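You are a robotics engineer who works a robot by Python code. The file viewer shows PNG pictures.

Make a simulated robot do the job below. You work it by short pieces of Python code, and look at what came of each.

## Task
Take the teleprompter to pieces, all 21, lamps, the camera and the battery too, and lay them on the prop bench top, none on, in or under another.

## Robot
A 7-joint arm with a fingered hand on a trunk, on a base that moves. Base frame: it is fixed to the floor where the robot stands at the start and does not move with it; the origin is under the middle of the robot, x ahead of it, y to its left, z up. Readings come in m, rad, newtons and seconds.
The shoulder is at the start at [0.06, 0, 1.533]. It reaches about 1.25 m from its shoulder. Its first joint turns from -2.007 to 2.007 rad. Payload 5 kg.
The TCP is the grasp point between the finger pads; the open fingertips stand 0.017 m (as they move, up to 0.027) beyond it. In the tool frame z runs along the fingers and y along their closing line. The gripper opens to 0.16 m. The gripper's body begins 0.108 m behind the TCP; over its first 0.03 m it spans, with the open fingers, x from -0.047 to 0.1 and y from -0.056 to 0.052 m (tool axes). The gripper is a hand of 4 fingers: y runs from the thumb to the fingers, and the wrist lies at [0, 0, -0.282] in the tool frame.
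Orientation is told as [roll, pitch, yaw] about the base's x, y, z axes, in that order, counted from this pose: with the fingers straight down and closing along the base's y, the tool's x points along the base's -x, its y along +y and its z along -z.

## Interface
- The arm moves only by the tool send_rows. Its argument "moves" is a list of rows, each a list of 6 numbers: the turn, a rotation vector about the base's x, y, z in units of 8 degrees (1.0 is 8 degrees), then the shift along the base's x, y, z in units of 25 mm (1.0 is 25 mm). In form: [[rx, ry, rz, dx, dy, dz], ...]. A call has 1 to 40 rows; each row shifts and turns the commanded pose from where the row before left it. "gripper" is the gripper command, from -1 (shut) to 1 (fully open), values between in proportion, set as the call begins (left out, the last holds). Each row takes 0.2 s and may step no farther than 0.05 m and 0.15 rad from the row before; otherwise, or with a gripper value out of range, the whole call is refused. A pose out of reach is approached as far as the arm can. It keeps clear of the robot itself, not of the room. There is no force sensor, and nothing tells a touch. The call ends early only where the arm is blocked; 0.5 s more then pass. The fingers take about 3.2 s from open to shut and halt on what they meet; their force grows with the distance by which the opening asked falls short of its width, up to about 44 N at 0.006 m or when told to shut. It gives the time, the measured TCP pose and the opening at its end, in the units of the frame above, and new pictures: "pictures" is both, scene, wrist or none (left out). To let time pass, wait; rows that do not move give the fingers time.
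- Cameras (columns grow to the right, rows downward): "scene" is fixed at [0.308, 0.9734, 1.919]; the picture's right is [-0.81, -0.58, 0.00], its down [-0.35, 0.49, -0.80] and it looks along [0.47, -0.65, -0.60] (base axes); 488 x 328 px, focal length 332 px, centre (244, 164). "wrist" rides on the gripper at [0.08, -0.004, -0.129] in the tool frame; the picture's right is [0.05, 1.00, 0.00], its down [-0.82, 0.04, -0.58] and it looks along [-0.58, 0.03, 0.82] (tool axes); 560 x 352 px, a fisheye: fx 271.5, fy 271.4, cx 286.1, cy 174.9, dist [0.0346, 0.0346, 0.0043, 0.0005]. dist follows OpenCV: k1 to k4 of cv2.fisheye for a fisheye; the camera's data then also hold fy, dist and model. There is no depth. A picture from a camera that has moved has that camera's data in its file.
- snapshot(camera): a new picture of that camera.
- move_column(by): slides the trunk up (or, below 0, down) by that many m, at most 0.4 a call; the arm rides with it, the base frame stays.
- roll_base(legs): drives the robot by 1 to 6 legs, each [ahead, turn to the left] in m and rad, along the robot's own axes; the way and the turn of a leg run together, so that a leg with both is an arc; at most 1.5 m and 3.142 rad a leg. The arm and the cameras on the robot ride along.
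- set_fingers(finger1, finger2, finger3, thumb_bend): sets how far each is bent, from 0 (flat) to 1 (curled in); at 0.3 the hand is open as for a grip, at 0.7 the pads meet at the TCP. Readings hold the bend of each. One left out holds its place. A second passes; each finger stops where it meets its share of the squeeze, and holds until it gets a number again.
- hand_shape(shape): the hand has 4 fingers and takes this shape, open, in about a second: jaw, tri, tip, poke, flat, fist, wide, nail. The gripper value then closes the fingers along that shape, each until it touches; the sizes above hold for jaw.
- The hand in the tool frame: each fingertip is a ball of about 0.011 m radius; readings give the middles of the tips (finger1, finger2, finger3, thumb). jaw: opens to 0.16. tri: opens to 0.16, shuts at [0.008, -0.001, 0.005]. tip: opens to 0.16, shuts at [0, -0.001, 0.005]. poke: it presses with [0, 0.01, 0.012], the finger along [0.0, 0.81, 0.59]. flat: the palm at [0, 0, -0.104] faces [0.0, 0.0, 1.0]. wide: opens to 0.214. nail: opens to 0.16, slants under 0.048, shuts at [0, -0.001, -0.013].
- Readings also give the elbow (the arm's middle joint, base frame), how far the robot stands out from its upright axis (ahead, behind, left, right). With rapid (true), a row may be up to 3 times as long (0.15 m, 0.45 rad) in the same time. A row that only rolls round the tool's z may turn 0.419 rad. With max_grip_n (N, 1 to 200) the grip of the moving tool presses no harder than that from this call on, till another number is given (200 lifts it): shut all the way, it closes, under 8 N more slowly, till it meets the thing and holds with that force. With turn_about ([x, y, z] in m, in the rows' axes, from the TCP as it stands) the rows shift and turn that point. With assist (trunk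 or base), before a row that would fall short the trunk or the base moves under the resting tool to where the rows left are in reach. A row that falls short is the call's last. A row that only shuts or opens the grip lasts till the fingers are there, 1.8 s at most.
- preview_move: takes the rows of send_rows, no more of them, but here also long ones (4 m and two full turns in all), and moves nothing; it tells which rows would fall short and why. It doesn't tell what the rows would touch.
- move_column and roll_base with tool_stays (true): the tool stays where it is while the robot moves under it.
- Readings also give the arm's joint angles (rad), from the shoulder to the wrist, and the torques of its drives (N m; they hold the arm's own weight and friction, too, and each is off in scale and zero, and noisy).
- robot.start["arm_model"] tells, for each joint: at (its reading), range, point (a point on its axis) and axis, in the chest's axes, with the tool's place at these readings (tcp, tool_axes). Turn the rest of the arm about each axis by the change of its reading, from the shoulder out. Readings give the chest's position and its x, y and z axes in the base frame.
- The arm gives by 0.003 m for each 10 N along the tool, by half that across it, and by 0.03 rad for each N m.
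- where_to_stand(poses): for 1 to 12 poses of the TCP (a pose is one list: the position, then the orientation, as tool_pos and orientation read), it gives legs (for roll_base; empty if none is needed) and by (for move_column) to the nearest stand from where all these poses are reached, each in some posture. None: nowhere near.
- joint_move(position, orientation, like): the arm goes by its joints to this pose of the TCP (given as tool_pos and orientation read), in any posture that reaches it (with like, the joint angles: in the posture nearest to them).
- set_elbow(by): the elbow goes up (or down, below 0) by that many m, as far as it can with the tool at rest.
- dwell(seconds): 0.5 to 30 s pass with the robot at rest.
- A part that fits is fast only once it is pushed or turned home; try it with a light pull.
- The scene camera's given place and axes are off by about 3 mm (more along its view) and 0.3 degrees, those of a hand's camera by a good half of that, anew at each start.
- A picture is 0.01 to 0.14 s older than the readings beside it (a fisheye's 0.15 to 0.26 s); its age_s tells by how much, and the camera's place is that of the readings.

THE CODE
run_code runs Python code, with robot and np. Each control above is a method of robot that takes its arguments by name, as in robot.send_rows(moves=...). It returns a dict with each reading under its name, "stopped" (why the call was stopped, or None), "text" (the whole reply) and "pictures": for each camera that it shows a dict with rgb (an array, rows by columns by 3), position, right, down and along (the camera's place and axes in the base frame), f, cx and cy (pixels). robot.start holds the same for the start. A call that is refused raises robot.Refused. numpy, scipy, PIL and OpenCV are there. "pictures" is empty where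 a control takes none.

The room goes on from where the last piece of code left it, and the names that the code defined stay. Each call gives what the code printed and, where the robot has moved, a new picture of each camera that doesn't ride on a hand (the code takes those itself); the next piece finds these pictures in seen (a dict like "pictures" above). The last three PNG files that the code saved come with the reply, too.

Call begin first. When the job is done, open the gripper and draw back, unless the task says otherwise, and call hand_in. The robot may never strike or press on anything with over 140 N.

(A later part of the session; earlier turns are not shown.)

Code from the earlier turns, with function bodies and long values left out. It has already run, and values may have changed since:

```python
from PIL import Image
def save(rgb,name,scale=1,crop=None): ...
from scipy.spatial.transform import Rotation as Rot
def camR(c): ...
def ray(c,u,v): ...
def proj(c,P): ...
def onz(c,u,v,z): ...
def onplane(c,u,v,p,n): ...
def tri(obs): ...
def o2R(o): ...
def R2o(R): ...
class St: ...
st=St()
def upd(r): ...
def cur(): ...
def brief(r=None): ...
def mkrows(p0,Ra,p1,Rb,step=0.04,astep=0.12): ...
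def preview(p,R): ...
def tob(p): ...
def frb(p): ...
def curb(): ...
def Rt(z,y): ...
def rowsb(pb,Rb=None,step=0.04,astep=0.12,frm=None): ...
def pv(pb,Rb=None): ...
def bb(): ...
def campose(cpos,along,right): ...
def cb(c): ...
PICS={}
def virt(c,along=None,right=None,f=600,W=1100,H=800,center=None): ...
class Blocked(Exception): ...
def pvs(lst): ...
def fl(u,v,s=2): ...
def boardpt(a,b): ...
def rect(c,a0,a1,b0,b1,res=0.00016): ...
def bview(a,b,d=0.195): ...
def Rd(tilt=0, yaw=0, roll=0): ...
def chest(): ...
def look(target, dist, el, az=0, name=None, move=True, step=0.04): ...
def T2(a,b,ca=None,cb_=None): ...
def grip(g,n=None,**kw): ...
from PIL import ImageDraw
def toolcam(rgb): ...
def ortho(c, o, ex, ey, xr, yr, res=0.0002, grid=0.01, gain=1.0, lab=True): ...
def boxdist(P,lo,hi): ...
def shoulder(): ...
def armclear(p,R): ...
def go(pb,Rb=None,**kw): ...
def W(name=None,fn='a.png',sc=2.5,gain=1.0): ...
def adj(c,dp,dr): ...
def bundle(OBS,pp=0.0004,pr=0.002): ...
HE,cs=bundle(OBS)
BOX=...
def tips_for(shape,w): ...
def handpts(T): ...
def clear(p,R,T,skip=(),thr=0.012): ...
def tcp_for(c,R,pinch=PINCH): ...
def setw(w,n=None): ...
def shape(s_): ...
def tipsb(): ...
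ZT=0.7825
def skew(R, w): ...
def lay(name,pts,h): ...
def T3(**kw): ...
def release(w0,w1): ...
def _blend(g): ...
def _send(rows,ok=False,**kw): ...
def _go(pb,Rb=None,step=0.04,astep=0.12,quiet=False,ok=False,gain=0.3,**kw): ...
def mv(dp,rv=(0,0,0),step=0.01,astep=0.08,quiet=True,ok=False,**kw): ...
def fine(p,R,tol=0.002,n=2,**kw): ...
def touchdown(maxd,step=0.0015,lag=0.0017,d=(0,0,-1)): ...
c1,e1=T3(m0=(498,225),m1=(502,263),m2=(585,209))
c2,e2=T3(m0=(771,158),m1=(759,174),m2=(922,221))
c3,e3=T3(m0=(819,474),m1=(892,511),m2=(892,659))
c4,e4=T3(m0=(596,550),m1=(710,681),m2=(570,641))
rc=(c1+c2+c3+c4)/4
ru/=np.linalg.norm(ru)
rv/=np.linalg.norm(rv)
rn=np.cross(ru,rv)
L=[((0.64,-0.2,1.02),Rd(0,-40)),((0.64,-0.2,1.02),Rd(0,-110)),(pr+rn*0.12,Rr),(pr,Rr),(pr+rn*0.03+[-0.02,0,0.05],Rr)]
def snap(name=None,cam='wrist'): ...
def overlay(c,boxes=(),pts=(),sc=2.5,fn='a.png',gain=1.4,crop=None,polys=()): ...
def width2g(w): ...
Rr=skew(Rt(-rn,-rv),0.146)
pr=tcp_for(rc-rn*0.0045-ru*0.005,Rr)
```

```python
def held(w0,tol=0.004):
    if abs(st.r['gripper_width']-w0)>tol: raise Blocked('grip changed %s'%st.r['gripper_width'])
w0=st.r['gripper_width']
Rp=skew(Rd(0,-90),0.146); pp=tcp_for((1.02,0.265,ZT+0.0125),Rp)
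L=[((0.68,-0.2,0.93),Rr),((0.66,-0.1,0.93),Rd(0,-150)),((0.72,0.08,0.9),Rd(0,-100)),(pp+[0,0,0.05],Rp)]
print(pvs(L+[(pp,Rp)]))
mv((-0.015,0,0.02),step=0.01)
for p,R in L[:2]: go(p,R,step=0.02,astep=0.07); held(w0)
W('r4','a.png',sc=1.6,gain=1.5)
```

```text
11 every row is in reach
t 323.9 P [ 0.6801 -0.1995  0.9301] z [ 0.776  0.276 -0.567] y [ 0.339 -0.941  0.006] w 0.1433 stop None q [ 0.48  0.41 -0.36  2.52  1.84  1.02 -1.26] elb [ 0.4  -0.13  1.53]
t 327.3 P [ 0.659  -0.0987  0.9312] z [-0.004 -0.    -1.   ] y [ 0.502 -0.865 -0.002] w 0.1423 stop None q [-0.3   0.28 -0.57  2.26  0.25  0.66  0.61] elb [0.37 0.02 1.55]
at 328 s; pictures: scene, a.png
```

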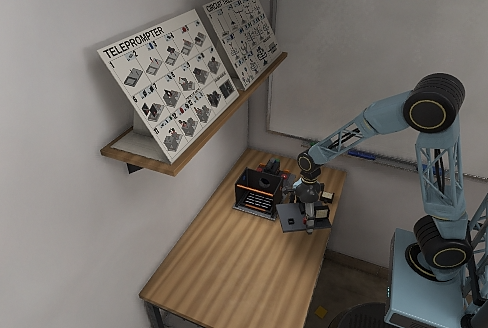

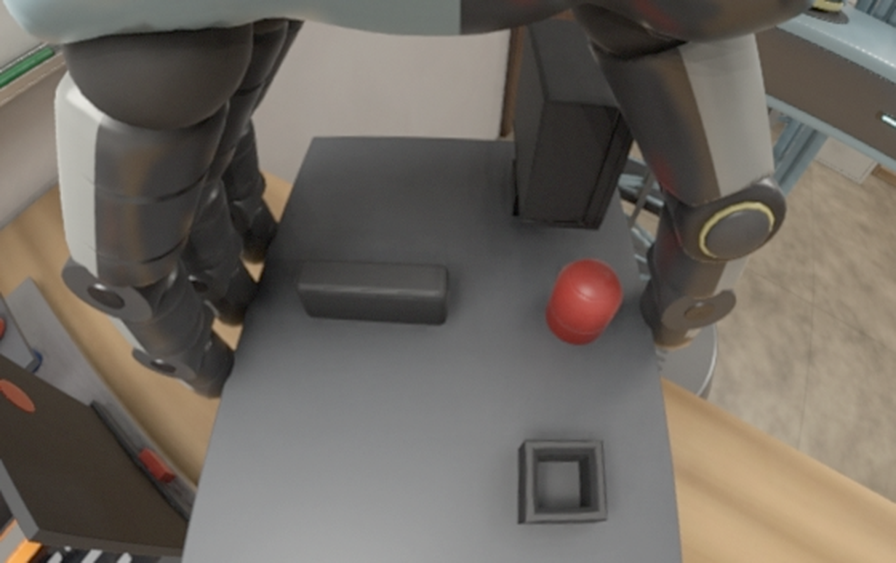

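```python
for p,R in L[2:]: go(p,R,step=0.025,astep=0.08); held(w0)
c=W('r5','a.png',sc=2,gain=1.3); print(tipsb())
```

```text
t 330.5 P [0.7206 0.0794 0.8993] z [ 0.001 -0.    -1.   ] y [ 0.984 -0.176  0.001] w 0.1424 stop None q [-0.41  0.4  -0.29  2.14  0.19  0.63  0.16] elb [0.41 0.07 1.53]
t 334.0 P [1.0213 0.2655 0.8496] z [ 0.01   0.003 -1.   ] y [ 1.    -0.003  0.01 ] w 0.1424 stop None q [-0.41  1.   -0.19  1.09  0.18  1.05  0.22] elb [0.61 0.16 1.32]
[[1.1015 0.2955 0.844 ]
 [1.1014 0.266  0.8446]
 [1.1004 0.2348 0.8441]
 [0.9351 0.2659 0.845 ]]
at 334 s; pictures: scene, a.png
```

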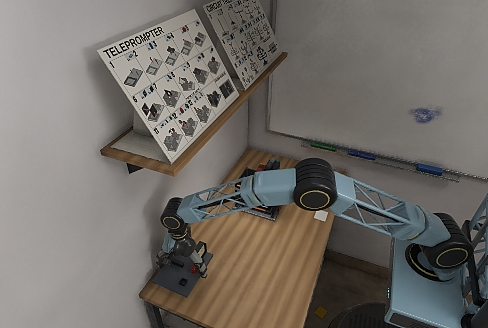

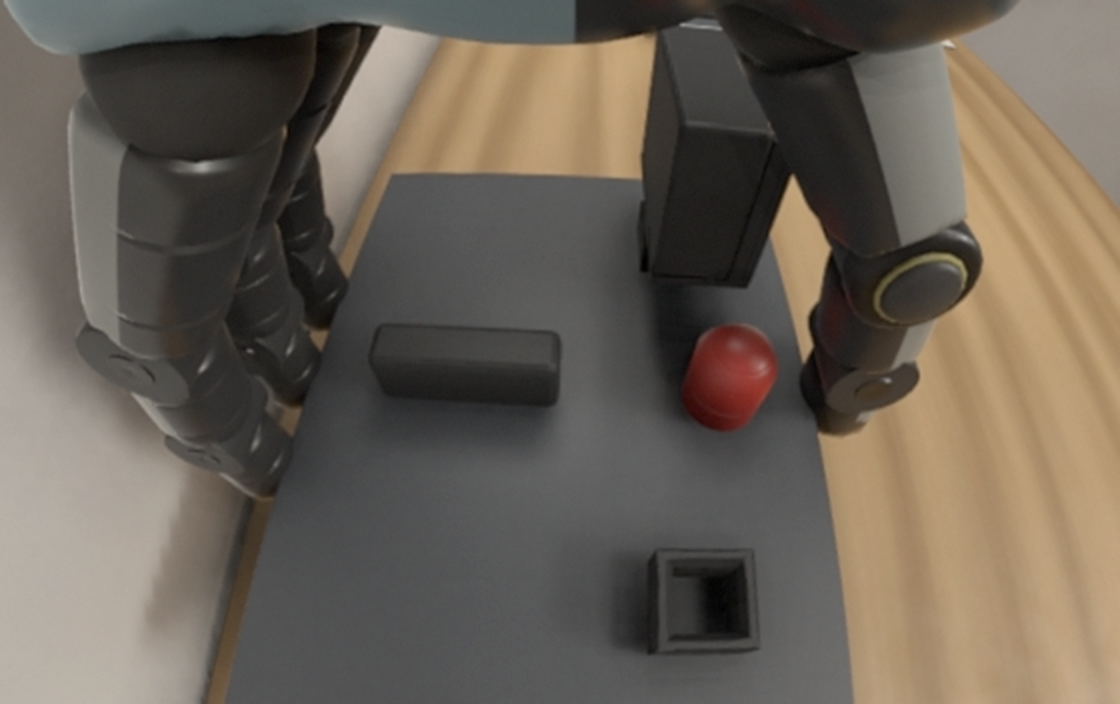

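```python
go(pp+[-0.003,-0.003,0.008],Rp,step=0.01); held(w0)
touchdown(0.014); mv((0,0,0.001)); print(tipsb())
release(0.14,0.166); mv((0,0,0.10),step=0.015)
shape('tip'); setw(0.10)
go((0.9,0.24,0.92),Rd(10,-45)); go((0.86,0.24,0.9),Rd(20,0))
c=W('r6','a.png',gain=1.3)
```

```text
t 336.0 P [1.0167 0.2636 0.8074] z [ 0.014  0.005 -1.   ] y [ 1.    -0.001  0.014] w 0.1419 stop None q [-0.42  1.03 -0.2   1.12  0.21  0.99  0.21] elb [0.61 0.17 1.3 ]
touchdown 0.0135 [-0.1, -0.9, -0.2, -0.1, 0.2, 0.3, 0.1, 0.9, 2.2] P [1.0166 0.2619 0.7965]
[[1.0967 0.2917 0.7903]
 [1.0966 0.2622 0.7909]
 [1.0957 0.231  0.7904]
 [0.93   0.2618 0.7918]]
t 352.3 P [0.9004 0.241  0.9198] z [ 0.127 -0.117 -0.985] y [0.703 0.712 0.006] w 0.0994 stop None q [-0.48  0.65 -0.13  1.6  -0.11  0.82 -0.33] elb [0.5  0.15 1.45]
t 354.1 P [0.8593 0.2405 0.9009] z [ 0.346  0.001 -0.938] y [0.001 1.    0.001] w 0.0994 stop None q [-0.4   0.52  0.    1.92 -0.37  0.39 -0.84] elb [0.46 0.11 1.49]
at 355 s; pictures: scene, a.png
```

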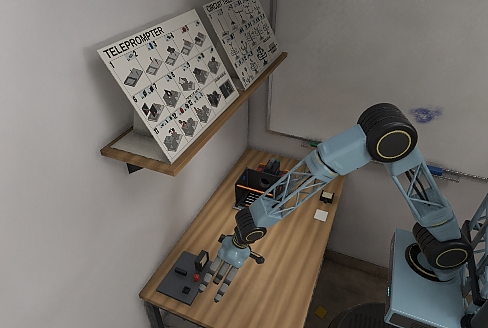

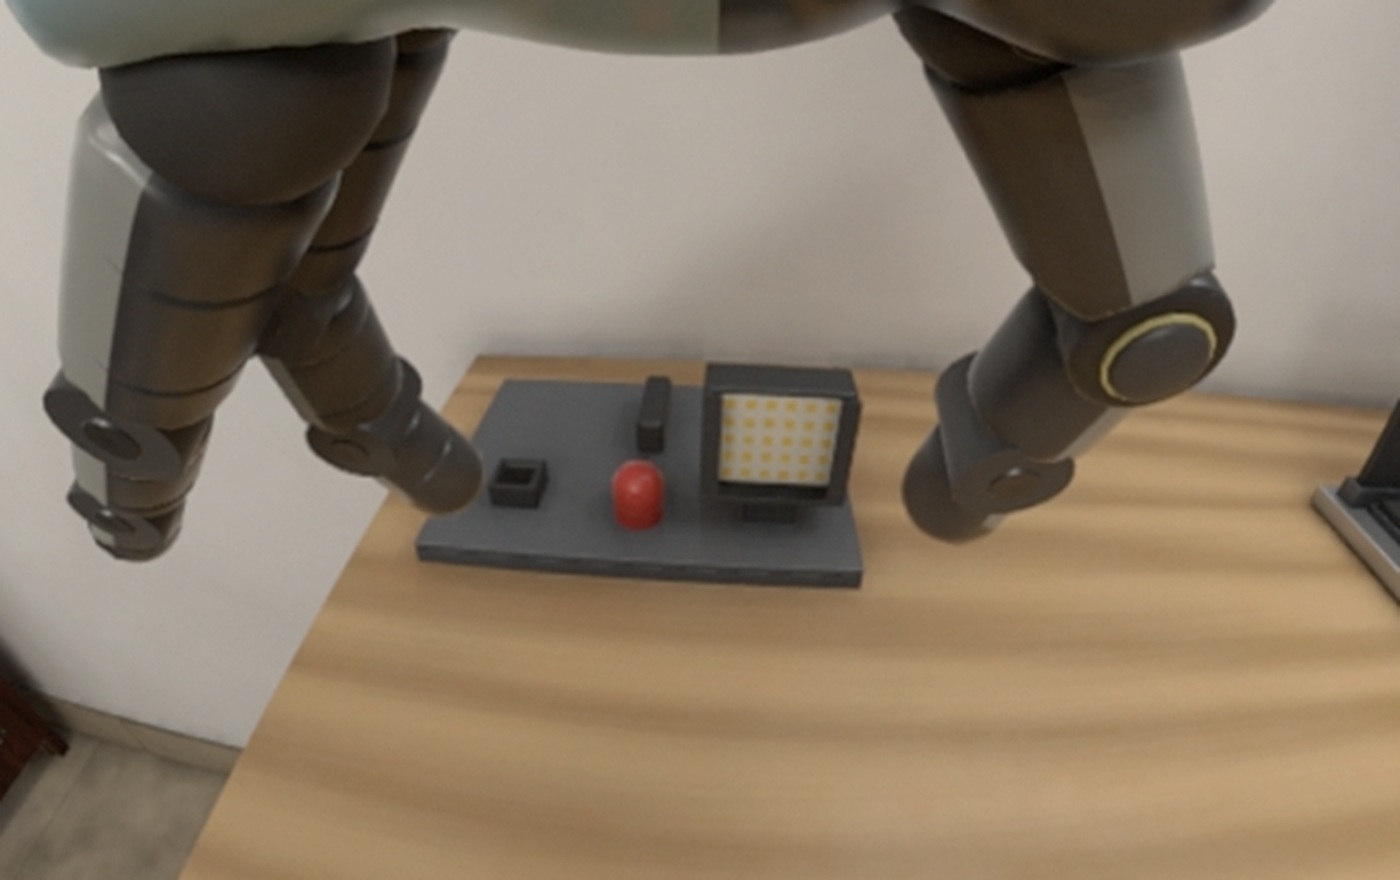

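```python
c=PICS['r6']
k=[onz(c,*fl(u,v,2.5),0.7945) for u,v in [(416,545),(862,572),(504,381)]]; print(k)
kb=[onz(c,*fl(u,v,2.5),ZT) for u,v in [(419,561),(860,587),(478,355),(180,878)]]; print(kb)
print([onz(c,*fl(u,v,2.5),0.8635) for u,v in [(704,389),(861,400),(708,364),(850,371)]])
def Rflip(tilt,yaw=0): return Rd(tilt,yaw)@np.diag([-1.,-1,1])
ex=(k[0]-k[1]); ex/=np.linalg.norm(ex); yawR=np.degrees(np.arctan2(-ex[0],ex[1])); en=np.array([ex[1],-ex[0],0]); print(yawR)
cl=k[1]+ex*0.0395+en*0.0355; cl[2]=0.842; print(cl)
ct=k[1]+ex*0.097+en*0.030; print('tally',ct)
BOX['roof_']=((k[1][0],k[1][1],ZT),(k[1][0]+0.147,k[0][1],0.7945)); BOX['tally']=((ct[0]-0.0115,ct[1]-0.0115,0.79),(ct[0]+0.0115,ct[1]+0.0115,0.8215))
BOX['lampN']=((cl[0]-0.0145,cl[1]-0.031,0.8125),(cl[0]+0.0135,cl[1]+0.031,0.8635))
Rl=skew(Rflip(80,yawR),0.063); pl=tcp_for(cl,Rl)
print(clear(pl,Rl,tips_for('tip',0.078),thr=0.03))
L=[((0.82,0.2,0.95),Rd(20,-90)),((0.84,0.2,0.93),Rflip(40)),(pl-Rl[:,2]*0.07+[0,0,0.02],Rl)]
print(pvs(L+[(pl,Rl)]))
```

```text
[array([0.9398, 0.3611, 0.7945]), array([0.9364, 0.1689, 0.7945]), array([1.0858, 0.3595, 0.7945])]
[array([0.9418, 0.3634, 0.7825]), array([0.9392, 0.1671, 0.7825]), array([1.1428, 0.3963, 0.7825]), array([0.784 , 0.3997, 0.7825])]
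[array([0.9629, 0.2374, 0.8635]), array([0.9593, 0.1772, 0.8635]), array([0.9835, 0.2362, 0.8635]), array([0.9825, 0.1777, 0.8635])]
-1.0182283608467302
[0.9726 0.2078 0.842 ]
tally [0.9681 0.2653 0.7945]
[('lampN', 'th.0', 9.0), ('tally', 'th.0', 9.4), ('table', 'f3.0', 23.0)]
12 would fall short: row 9 (row 9: the arm would meet the robot's body; short by 0.004 m and 0.244 rad; another posture of the arm reaches the last pose; with assist the robot looks for a place from which the rows are in reach)
at 355 s; pictures: scene
```

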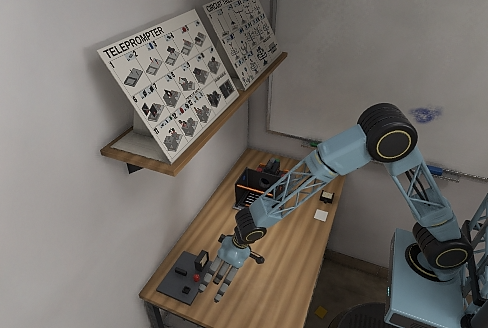

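```python
def roll(R,deg): return R@Rot.from_euler('z',deg,degrees=True).as_matrix()
Ra=Rd(75)
for sg in (1,-1):
    L=[((0.88,0.2,0.97),Ra),((0.88,0.2,0.97),roll(Ra,sg*90)),((0.88,0.2,0.97),roll(Ra,sg*179)),(pl-Rl[:,2]*0.07+[0,0,0.02],Rl)]
    print(sg,pvs(L+[(pl,Rl)]))
```

```text
1 13 would fall short: row 11, 12, 13 (row 11: joint 5, 7 at its end (1 is at the shoulder); short by 0.002 m and 0.332 rad; another posture of the arm reaches the last pose; with assist the robot looks for a place from which the rows are in reach)
-1 13 every row is in reach
at 355 s; pictures: scene
```

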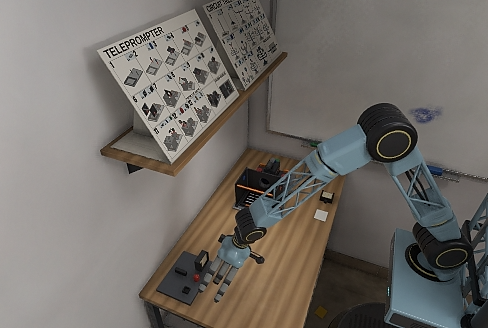

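```python
setw(0.078)
for p,R in L: go(p,R)
go(pl-Rl[:,2]*0.012,Rl,step=0.02,quiet=True); fine(pl,Rl,step=0.01); print(tipsb())
overlay(snap('l8'),['lampN','tally'],tipsb()[[1,3]],fn='a.png')
```

```text
t 361.1 P [0.8802 0.1999 0.9693] z [ 0.966  0.007 -0.26 ] y [-0.005  1.     0.007] w 0.0775 stop None q [ 0.06  0.66  0.59  2.33 -2.63  1.25  1.14] elb [ 0.53 -0.    1.45]
t 364.2 P [0.8798 0.2004 0.9698] z [ 0.968  0.    -0.252] y [-0.252 -0.004 -0.968] w 0.0775 stop None q [-0.3   0.58  0.19  2.33 -2.62  1.15 -0.22] elb [0.49 0.09 1.48]
t 367.3 P [0.8794 0.2003 0.9703] z [ 0.966 -0.001 -0.26 ] y [-0.005 -1.    -0.015] w 0.0775 stop None q [-0.6   0.58 -0.15  2.33 -2.64  1.05 -1.6 ] elb [0.45 0.16 1.48]
t 368.4 P [0.8983 0.2095 0.8746] z [ 0.983 -0.044 -0.176] y [-0.044 -0.999  0.002] w 0.0775 stop None q [-0.61  0.86 -0.13  2.21 -2.58  1.28 -1.53] elb [0.53 0.22 1.38]
t 370.4 P [0.968  0.2074 0.8433] z [ 0.983 -0.045 -0.177] y [-0.045 -0.999  0.003] w 0.0775 stop None q [-0.56  0.95 -0.16  2.05 -2.62  1.2  -1.53] elb [0.57 0.22 1.34]
[[0.9526 0.0838 0.8763]
 [0.9719 0.158  0.8424]
 [0.942  0.0829 0.8163]
 [0.9743 0.2581 0.8424]]
at 371 s; pictures: scene, a.png
```

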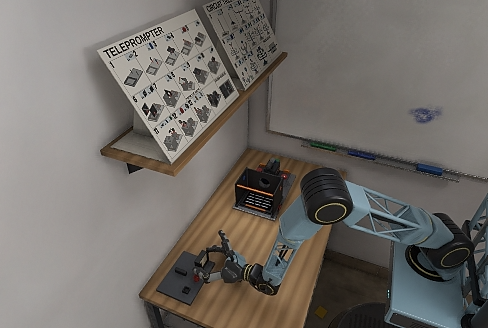

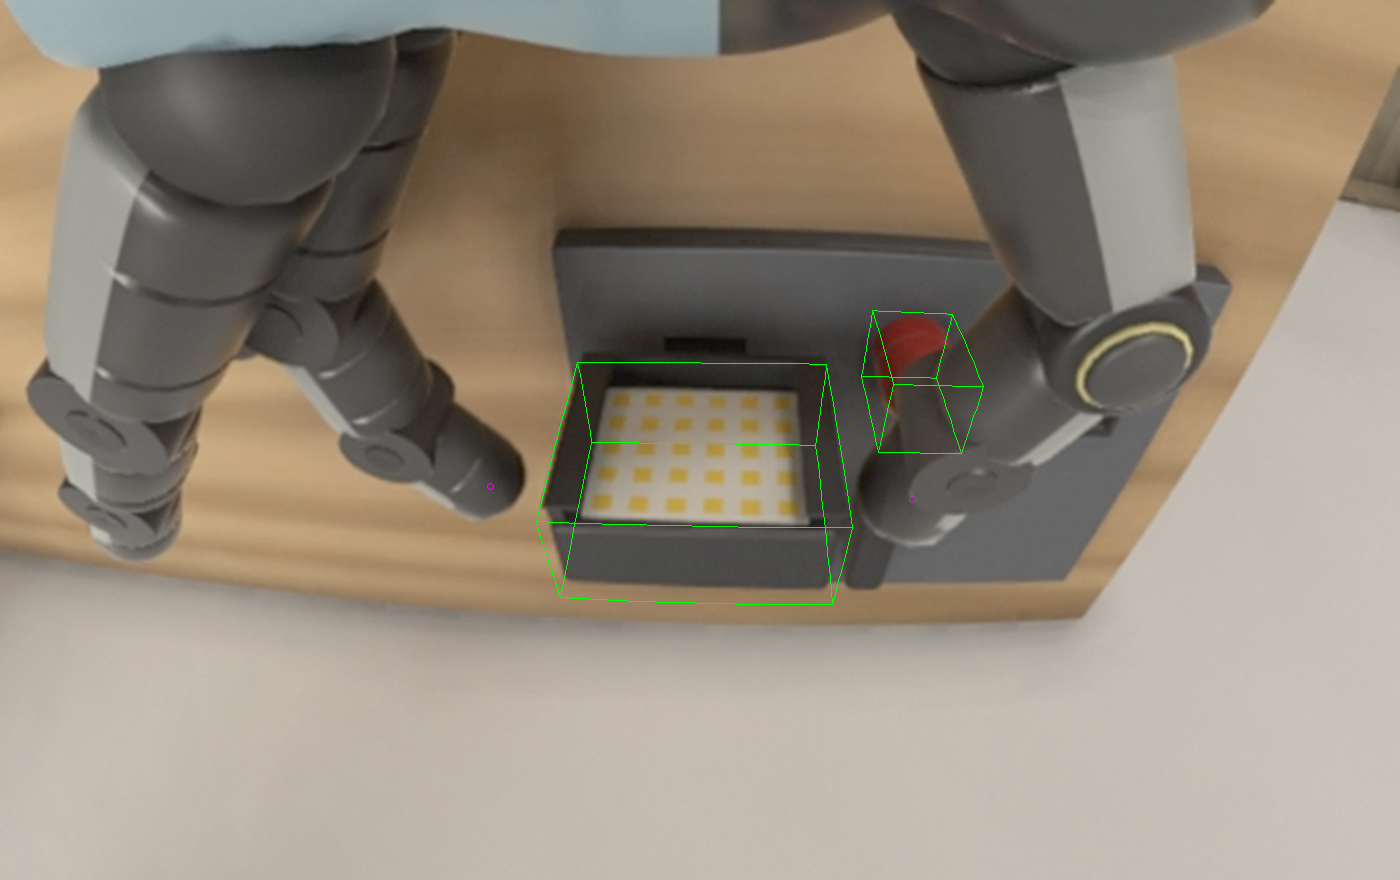

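```python
for n,a,b in [('railL',(704,389),(848,513)),('railR',(861,400),(541,505)),('backL',(708,364),(826,588)),('backR',(850,371),(566,579)),('roofFR',(862,572),(553,246)),('roofFL',(416,545),(1231,286)),('corner',(478,355),(1083,617))]:
    print(n,T3(r6=a,l8=b))
```

```text
railL (array([0.9442, 0.2361, 0.8728]), [0.0017, 0.0017])
railR (array([0.9393, 0.1831, 0.875 ]), [0.0006, 0.0006])
backL (array([0.9742, 0.2358, 0.8676]), [0.0008, 0.0008])
backR (array([0.9631, 0.183 , 0.8736]), [0.0007, 0.0007])
roofFR (array([0.9323, 0.1708, 0.7985]), [0.0005, 0.0005])
roofFL (array([0.9377, 0.3597, 0.7957]), [0.0007, 0.0007])
corner (array([1.122 , 0.3879, 0.7915]), [0.0016, 0.0016])
at 371 s; pictures: none, as the robot has not moved
```

```python
def pair(a,b,crop=None,fn='a.png',sc=2.5,gain=1.5):
    ims=[]
    for c in (a,b):
        x=np.rot90((PICS[c] if isinstance(c,str) else c)['rgb'],2); x=255*(x/255.)**(1/gain)
        if crop: x=x[int(crop[1]/2.5):int(crop[3]/2.5),int(crop[0]/2.5):int(crop[2]/2.5)]
        ims.append(x)
    save(np.vstack(ims) if ims[0].shape[1]>ims[0].shape[0] else np.hstack(ims),fn,sc)
mv((0,0,-0.002))
print(setw(0,10)); w0=st.r['gripper_width']; snap('l9'); print(tipsb()[[1,3]].ravel())
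mv((0,0,0.005),step=0.002); snap('l10'); print(tipsb()[[1,3]].ravel())
pair('l9','l10',(400,180,1300,640),sc=3)
```

```text
0.0566
[0.9722 0.1677 0.8399 0.9737 0.2485 0.84  ]
[0.9725 0.1684 0.8448 0.974  0.2492 0.8448]
at 376 s; pictures: scene, a.png
```

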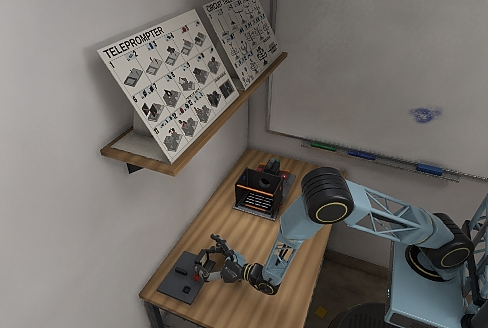

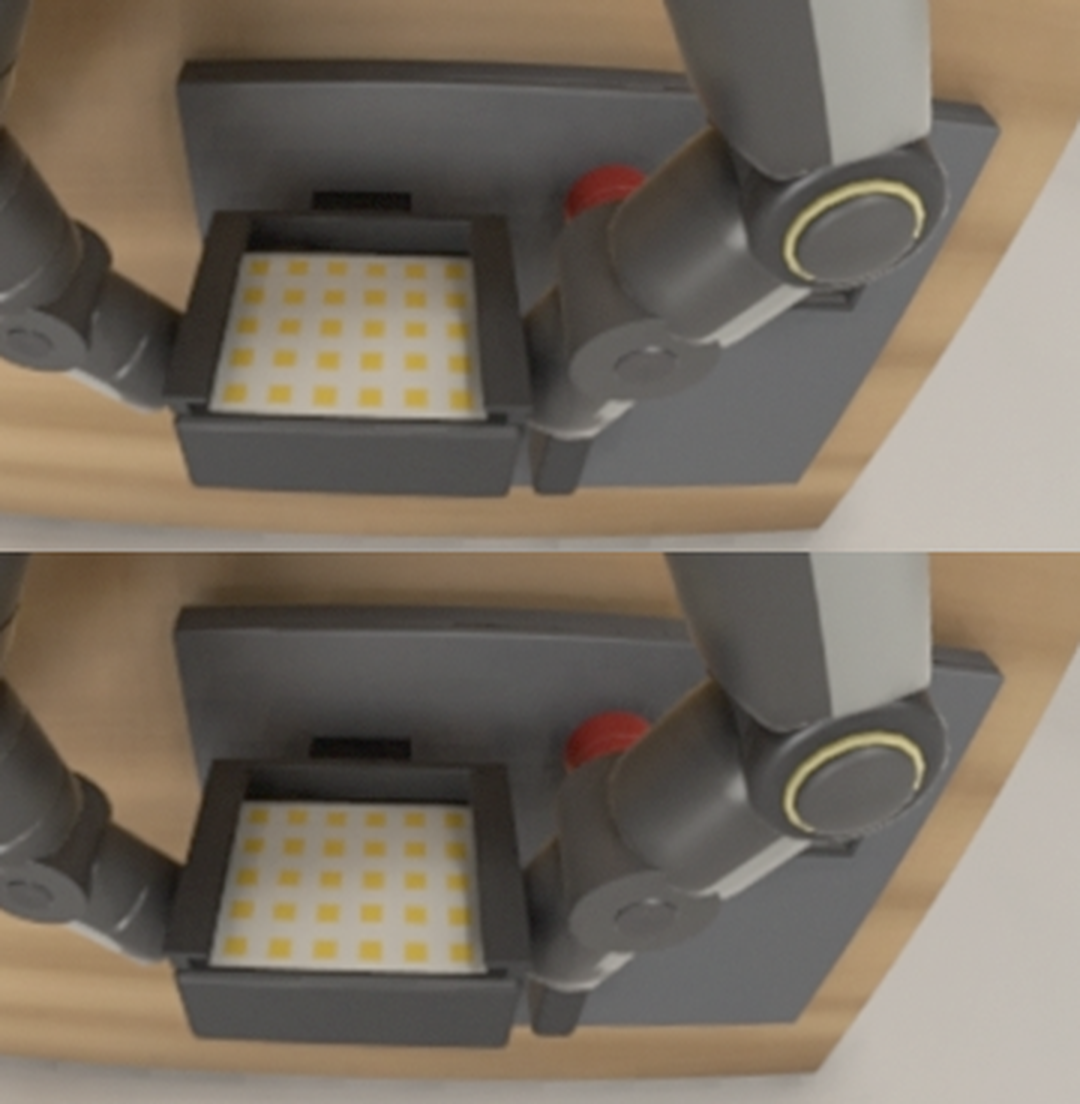

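```python
def rock(ang=0.035,cyc=2,n=8,about=None,dz=0.0):
    # conical rocking of the hand about a point (bench coords), ends where it began (plus dz)
    p0,R0_=st.cmd; about=p0 if about is None else np.array(about); rows=[]; frm=(p0,R0_); N=cyc*n
    for i in range(1,N+2):
        a=ang if i<=N else 0; th=2*np.pi*i/n
        Q=Rot.from_rotvec([a*np.cos(th),a*np.sin(th),0]).as_matrix()
        p=about+Q@(p0-about)+[0,0,dz*min(i,N)/N]; R=Q@R0_
        rows+=rowsb(p,R,frm=frm); frm=(p,R)
    return _send(rows)
sock=np.array([0.9745,0.208,0.802])
rock(0.04,2,about=sock); snap('l11'); print(st.r['gripper_width'],tipsb()[[1,3]].ravel())
pair('l10','l11',(400,180,1300,640),sc=3)
```

```text
0.0567 [0.9725 0.1682 0.845  0.9741 0.249  0.8454]
at 380 s; pictures: scene, a.png
```

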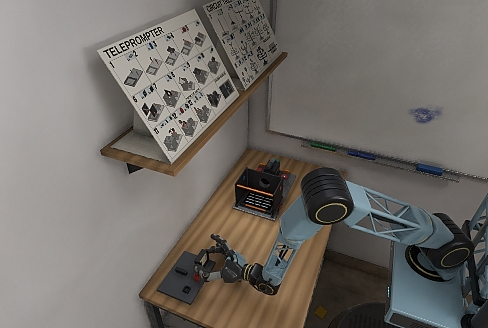

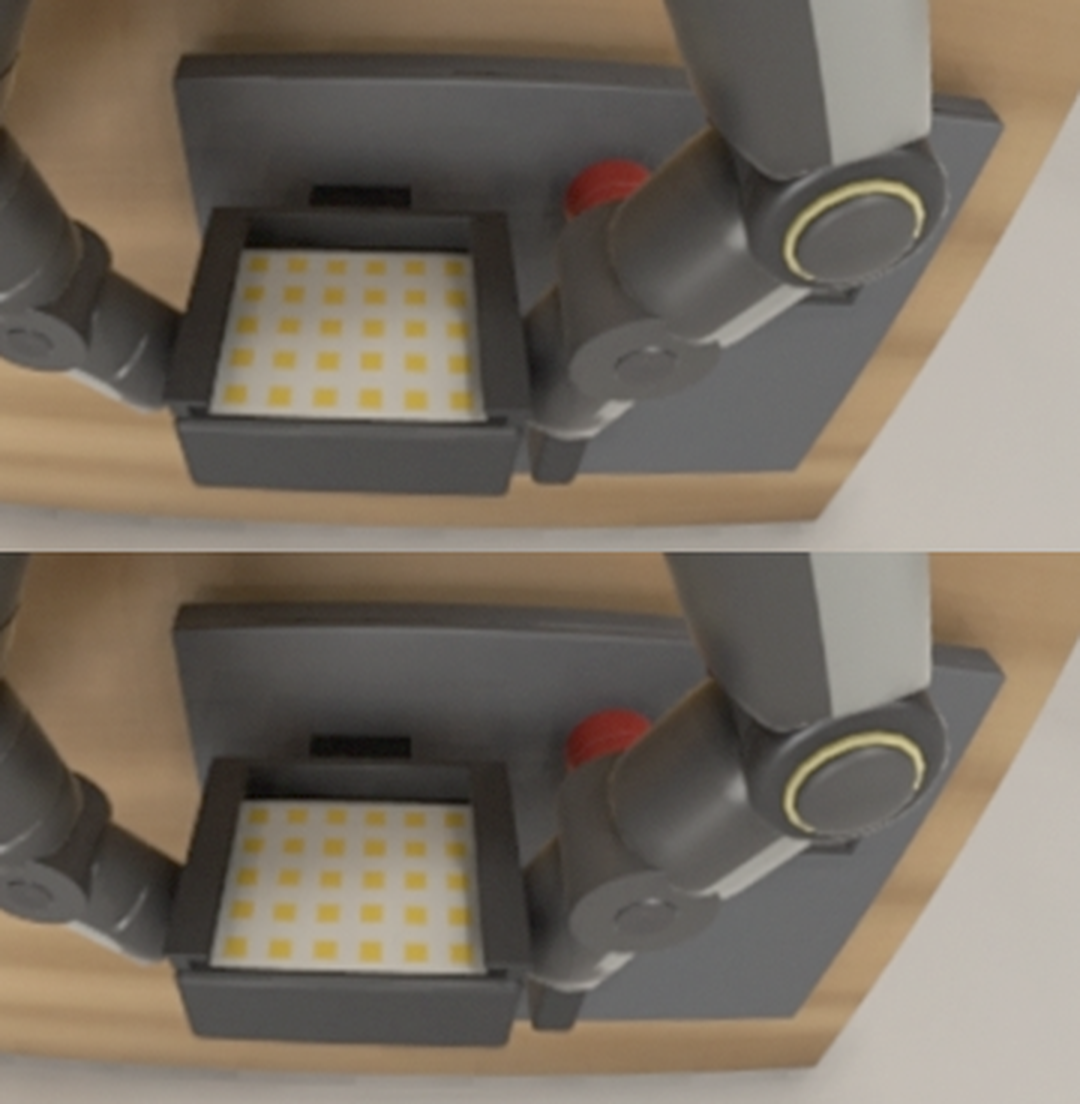

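```python
mv((0,0,-0.0045),step=0.002); release(0.056,0.078)
mv(-Rl[:,2]*0.07+[0,0,0.02],step=0.02)
Ra=Rd(75)
L=[((0.88,0.2,0.97),roll(Ra,-179)),((0.88,0.2,0.97),roll(Ra,-90)),((0.9,0.25,0.93),Rd(10,-90)),((0.965,0.30,0.90),Rd(10,-90))]
print(pvs(L))
```

```text
14 every row is in reach
at 385 s; pictures: scene
```

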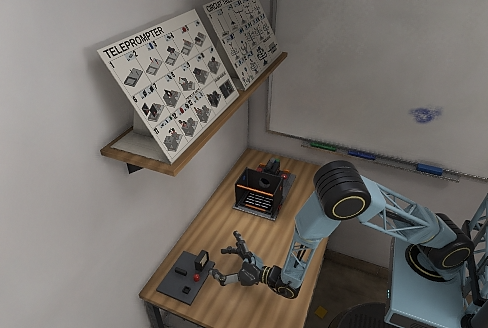

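```python
for p,R in L[:3]: go(p,R)
W('t0','a.png',gain=1.3)
shape('tri'); setw(0.04)
go(*L[3]); W('t1','b.png',gain=1.3)
```

```text
t 386.4 P [0.8785 0.2009 0.9685] z [ 0.966 -0.003 -0.258] y [-0.008 -1.    -0.019] w 0.0744 stop None q [-0.61  0.58 -0.16  2.33 -2.64  1.06 -1.59] elb [0.45 0.16 1.48]
t 389.4 P [0.8798 0.2    0.9702] z [ 0.965 -0.003 -0.262] y [-0.262  0.001 -0.965] w 0.0744 stop None q [-0.27  0.58  0.22  2.33 -2.62  1.15 -0.23] elb [0.49 0.09 1.48]
t 395.0 P [0.9001 0.2497 0.931 ] z [-0.003 -0.178 -0.984] y [ 1.     0.001 -0.003] w 0.0744 stop None q [-0.02  0.8   0.62  1.45 -0.64  1.18  0.81] elb [0.58 0.03 1.4 ]
t 401.0 P [0.9627 0.2977 0.9004] z [-0.009 -0.175 -0.985] y [ 1.     0.    -0.009] w 0.0411 stop None q [-0.12  0.98  0.6   1.16 -0.67  1.28  0.78] elb [0.63 0.07 1.33]
at 401 s; pictures: scene, a.png, b.png
```

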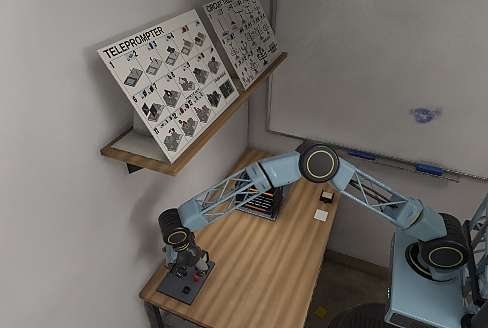

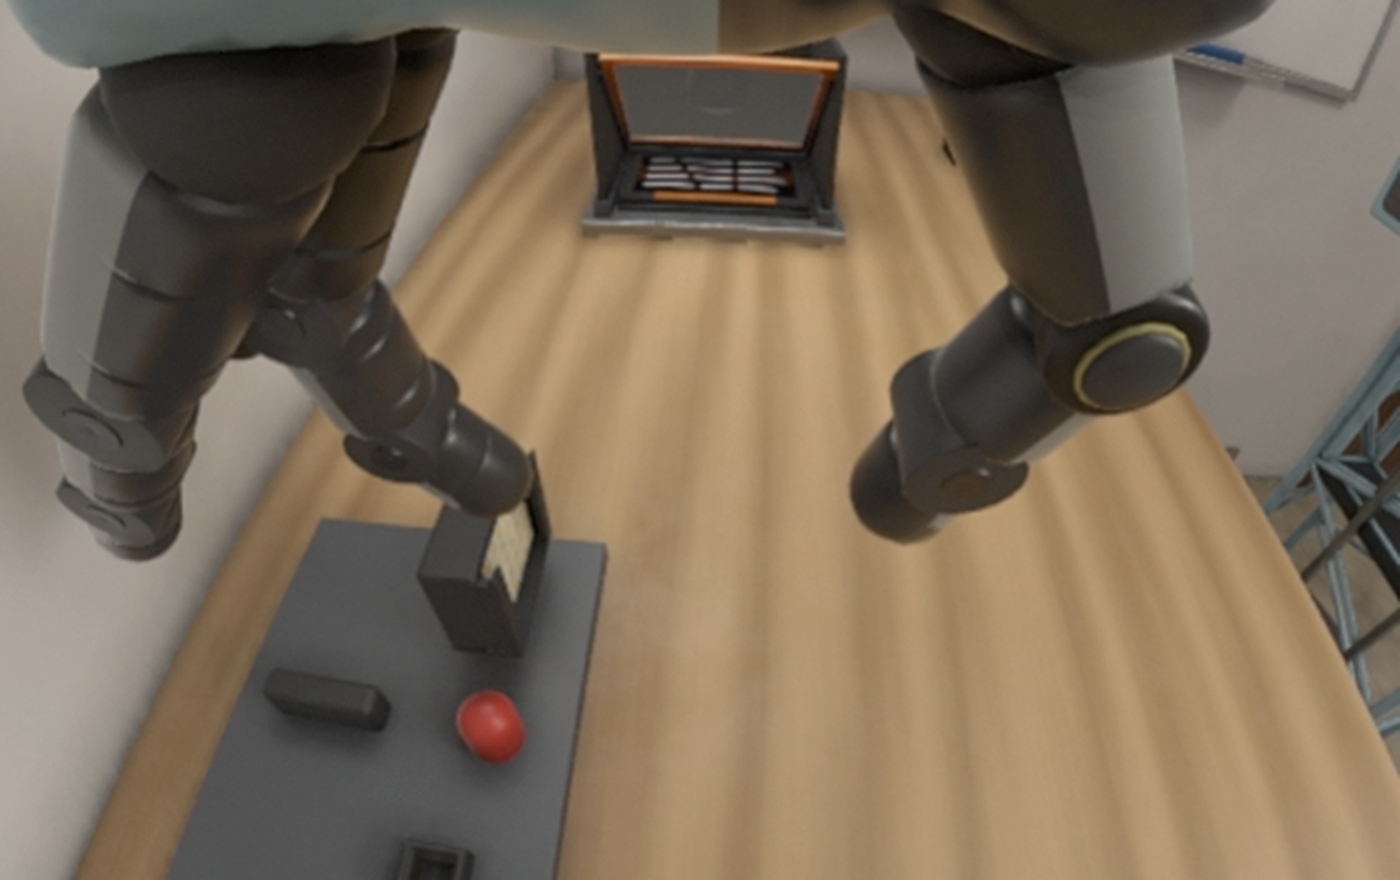

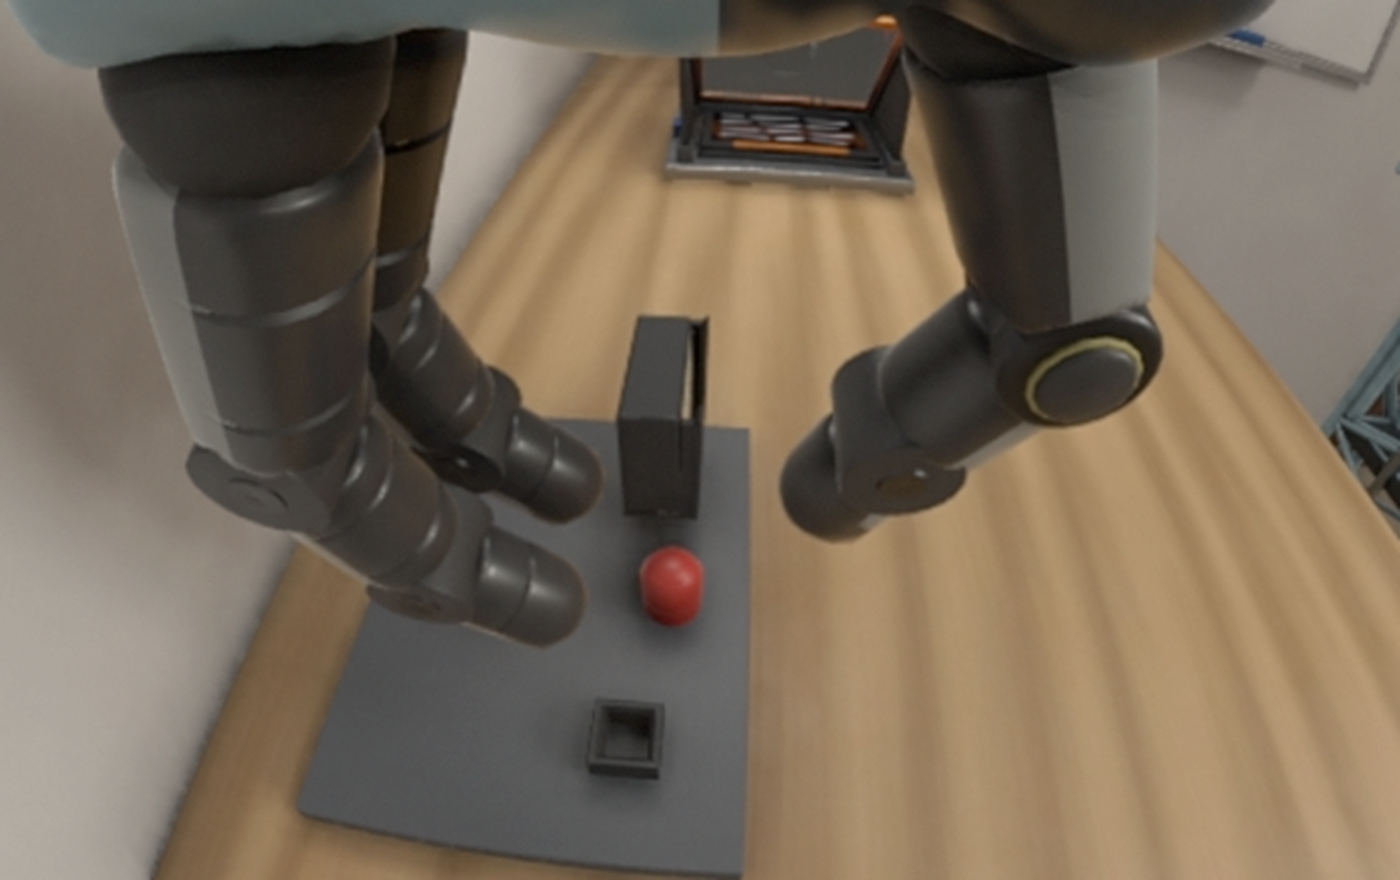

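```python
for n,a,b in [('tally dome',(487,719),(672,577)),('roof FR',(607,545),(750,429)),('lamp top back L',(419,575),(619,417)),('lamp bottom front L',(522,656),(696,519)),('lamp bottom back L',(453,648),(625,515)),('rail top R',(534,453),(709,317)),('sock',(402,841),(595,700))]:
    print(n,T3(t0=a,t1=b))
c=PICS['t1']; print([onz(c,*fl(u,v,2.5),0.792) for u,v in [(750,429),(741,876),(297,808)]])
c=PICS['t0']; print([onz(c,*fl(u,v,2.5),0.792) for u,v in [(607,545),(323,519)]])
```

```text
tally dome (array([0.9695, 0.2632, 0.8066]), [0.0002, 0.0002])
roof FR (array([0.9382, 0.1662, 0.7895]), [0.0009, 0.0009])
lamp top back L (array([0.9891, 0.2343, 0.8569]), [0.0005, 0.0005])
lamp bottom front L (array([0.9618, 0.2348, 0.8052]), [0.0004, 0.0004])
lamp bottom back L (array([0.9897, 0.2355, 0.8067]), [0.0001, 0.0001])
rail top R (array([0.9602, 0.176 , 0.859 ]), [0.0008, 0.0008])
sock (array([0.9913, 0.3123, 0.8043]), [0.0003, 0.0003])
[array([0.939 , 0.1679, 0.792 ]), array([0.9424, 0.3637, 0.792 ]), array([1.089 , 0.3607, 0.792 ])]
[array([0.9371, 0.1689, 0.792 ]), array([1.0845, 0.1669, 0.792 ])]
at 401 s; pictures: none, as the robot has not moved
```

```python
ZR=0.7915
BOX['roof_']=((0.938,0.167,0.78),(1.088,0.363,ZR)); BOX['tally']=((0.9577,0.252,ZR),(0.9807,0.275,ZR+0.027))
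BOX['lampN']=((0.961,0.174,0.8095),(0.9893,0.2355,0.86)); BOX['handle']=((1.014,0.258,ZR),(1.066,0.269,ZR+0.021)); BOX['sock']=((0.967,0.311,ZR),(0.992,0.335,ZR+0.012))
Rg=Rd(4,-91); pg=tcp_for((0.9685,0.2635,ZR+0.014),Rg)
print(clear(pg,Rg,tips_for('tri',0.035)),clear(pg+[0,0,0.05],Rg,tips_for('tri',0.035)))
setw(0.035)
go(pg+[0,0.01,0.07],Rg,step=0.02); go(pg+[0,0,0.02],Rg,step=0.015,quiet=True); fine(pg+[0,0,0.004],Rg,step=0.006)
overlay(snap('t2'),['tally'],tipsb(),fn='a.png')
```

```text
[('handle', 'f2.0', -1.5), ('roof_', 'f1.0', -0.1), ('tally', 'f2.0', 6.3), ('sock', 'f1.0', 8.3), ('table', 'f1.0', 8.9)] []
t 404.2 P [0.9691 0.2731 0.8806] z [ 0.001 -0.073 -0.997] y [ 1.    -0.015  0.002] w 0.0359 stop None q [-0.03  0.97  0.63  1.24 -0.64  1.15  0.75] elb [0.63 0.03 1.34]
t 406.4 P [0.9692 0.2631 0.8133] z [ 0.001 -0.072 -0.997] y [ 1.    -0.016  0.002] w 0.0356 stop None q [-0.02  1.03  0.61  1.27 -0.67  1.07  0.77] elb [0.65 0.03 1.31]
at 407 s; pictures: scene, a.png
```

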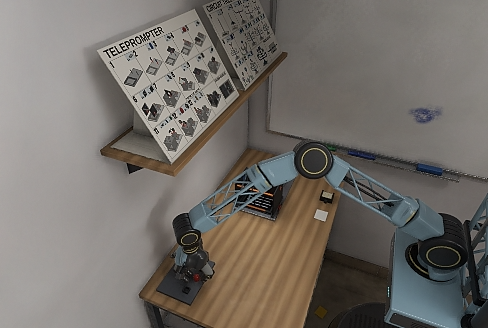

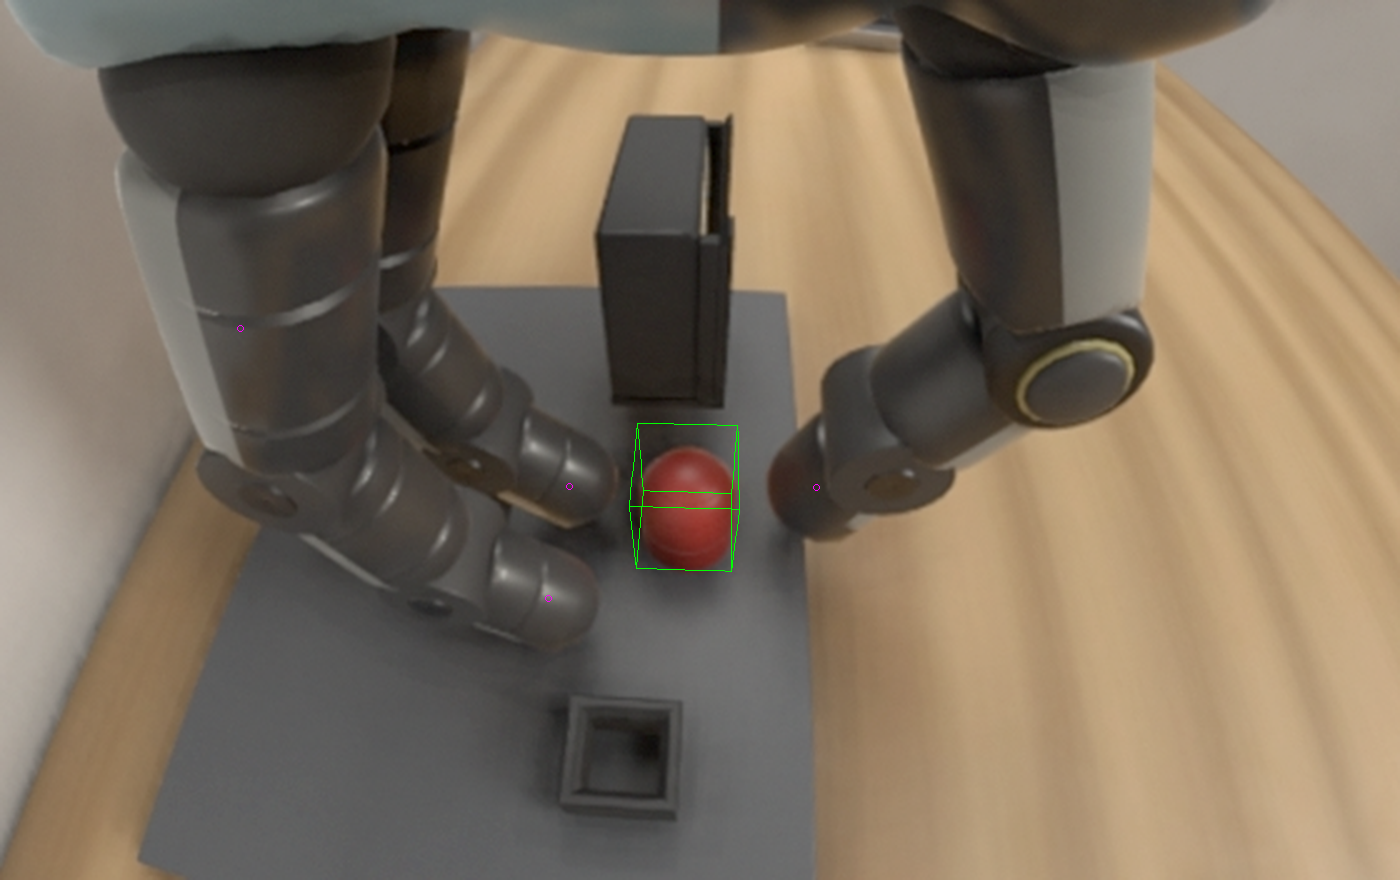

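```python
setw(0.028); mv((-0.0007,0,0))
touchdown(0.009); print(tipsb()); 
mv((0,0,0.0025)); print(setw(0,25)); print(tipsb()); bb()
W('t3','a.png',gain=1.4,sc=2)
```

```text
touchdown 0.003 [0.7, 1.9] P [0.9696 0.2644 0.813 ]
[[0.9939 0.2929 0.8044]
 [0.9945 0.2633 0.8068]
 [1.0933 0.2324 0.8304]
 [0.942  0.2644 0.8084]]
0.0083
[[0.9626 0.2936 0.8135]
 [0.9923 0.2635 0.8072]
 [1.0648 0.2333 0.8126]
 [0.9543 0.2641 0.8114]]
t 413.2 P [0.9695 0.2642 0.8141] z [ 0.004 -0.065 -0.998] y [ 1.    -0.015  0.005] w 0.0083 stop None q [-0.02  1.03  0.61  1.27 -0.67  1.06  0.76] elb [0.64 0.03 1.31]
at 414 s; pictures: scene, a.png
```

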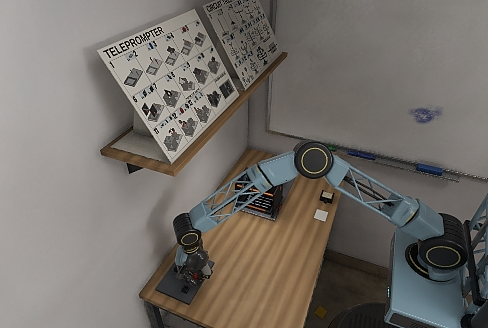

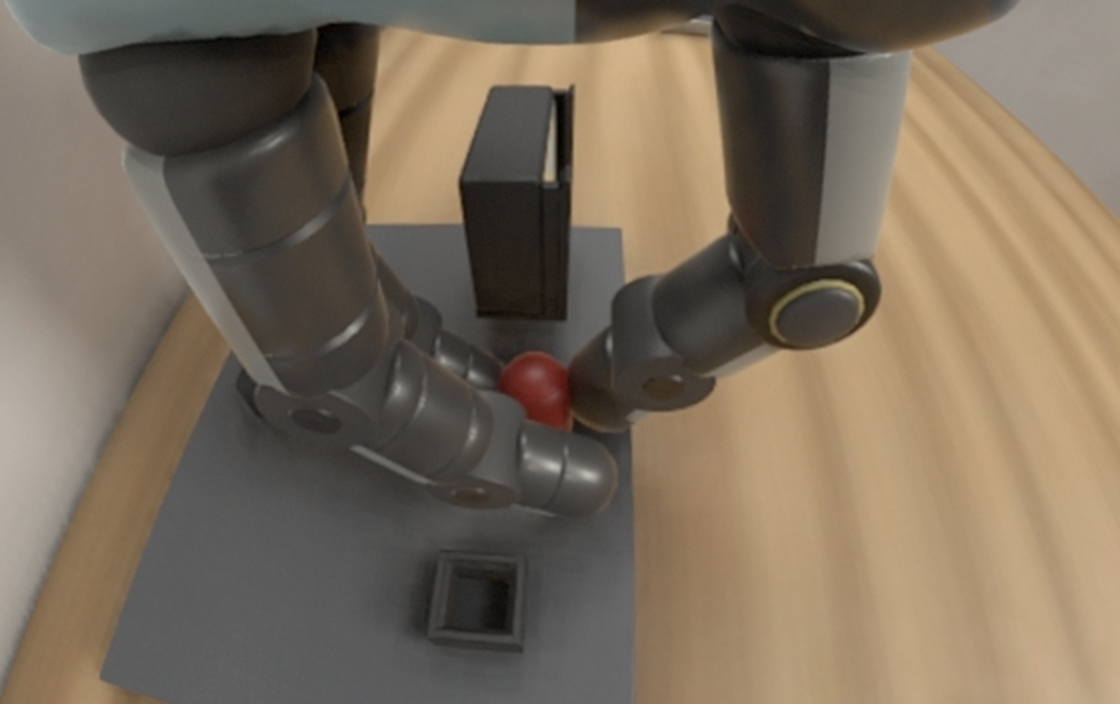

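```python
setw(0.028)
Rg=skew(Rd(3.5,-91),0.02); p=st.cmd[0]+[0,0,0.002]
go(p,Rg,quiet=True,gain=0)
touchdown(0.009); print(tipsb())
mv((0,0,0.002)); print(setw(0.009,25)); print(tipsb()); print(st.r['fingertips'],st.r['bend'])
W('t4','a.png',gain=1.4,sc=2)
```

```text
touchdown 0.0075 [-1.0, 1.2, 0.2, 1.5, 2.6] P [0.9701 0.2638 0.8107]
[[0.9951 0.2926 0.8042]
 [0.9955 0.2632 0.8069]
 [1.0921 0.2328 0.8345]
 [0.9436 0.2635 0.8047]]
0.0163
[[0.9698 0.2929 0.8091]
 [0.9957 0.2628 0.8056]
 [1.0634 0.231  0.8141]
 [0.9492 0.2633 0.806 ]]
[[0.0298, 0.0013, 0.0004], [0.0004, 0.0275, 0.007], [-0.0305, 0.096, 0.0039], [0.0, -0.019, 0.0042]] [0.74, 0.62, 0.26, 0.66]
at 424 s; pictures: scene, a.png
```

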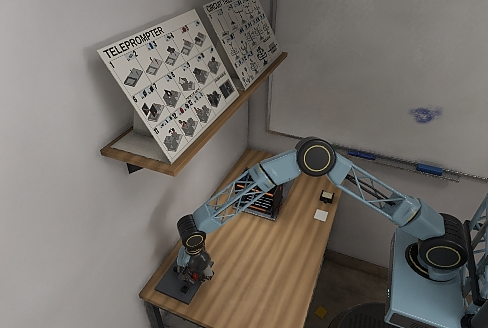

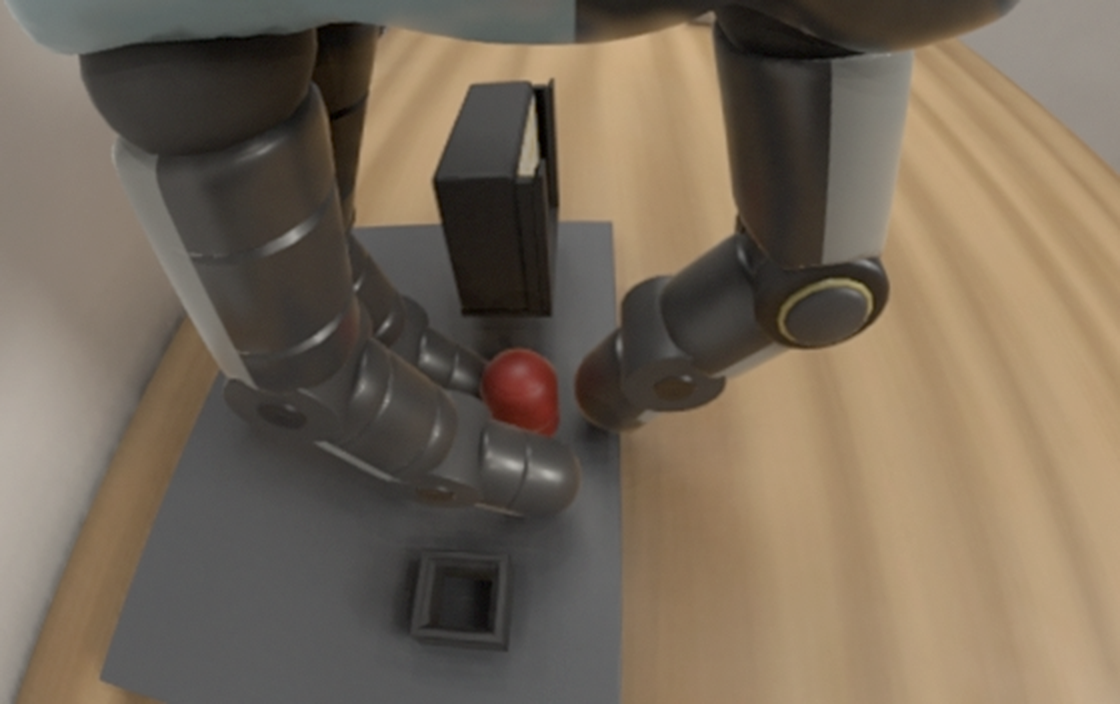

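```python
def fingers(n=1,**kw):
    for i in range(n): r=upd(robot.set_fingers(**kw))
    print(r['bend'],np.round(r['fingertips'],4).tolist()); return r
mv((0,0,0.002))
fingers(2,finger1=0.62,finger2=0.62,finger3=0.05,thumb_bend=0.62)
mv((0.0035,0,0))
W('t5','a.png',gain=1.4,sc=2); print(tipsb())
```

```text
[0.62, 0.62, 0.05, 0.61] [[0.03, 0.0255, 0.0068], [-0.0003, 0.0269, 0.0066], [-0.0307, 0.1213, -0.0124], [0.0002, -0.0289, 0.0042]]
[[0.999  0.2923 0.8066]
 [0.9998 0.2621 0.8086]
 [1.0925 0.2313 0.8342]
 [0.944  0.2636 0.8081]]
at 430 s; pictures: scene, a.png
```

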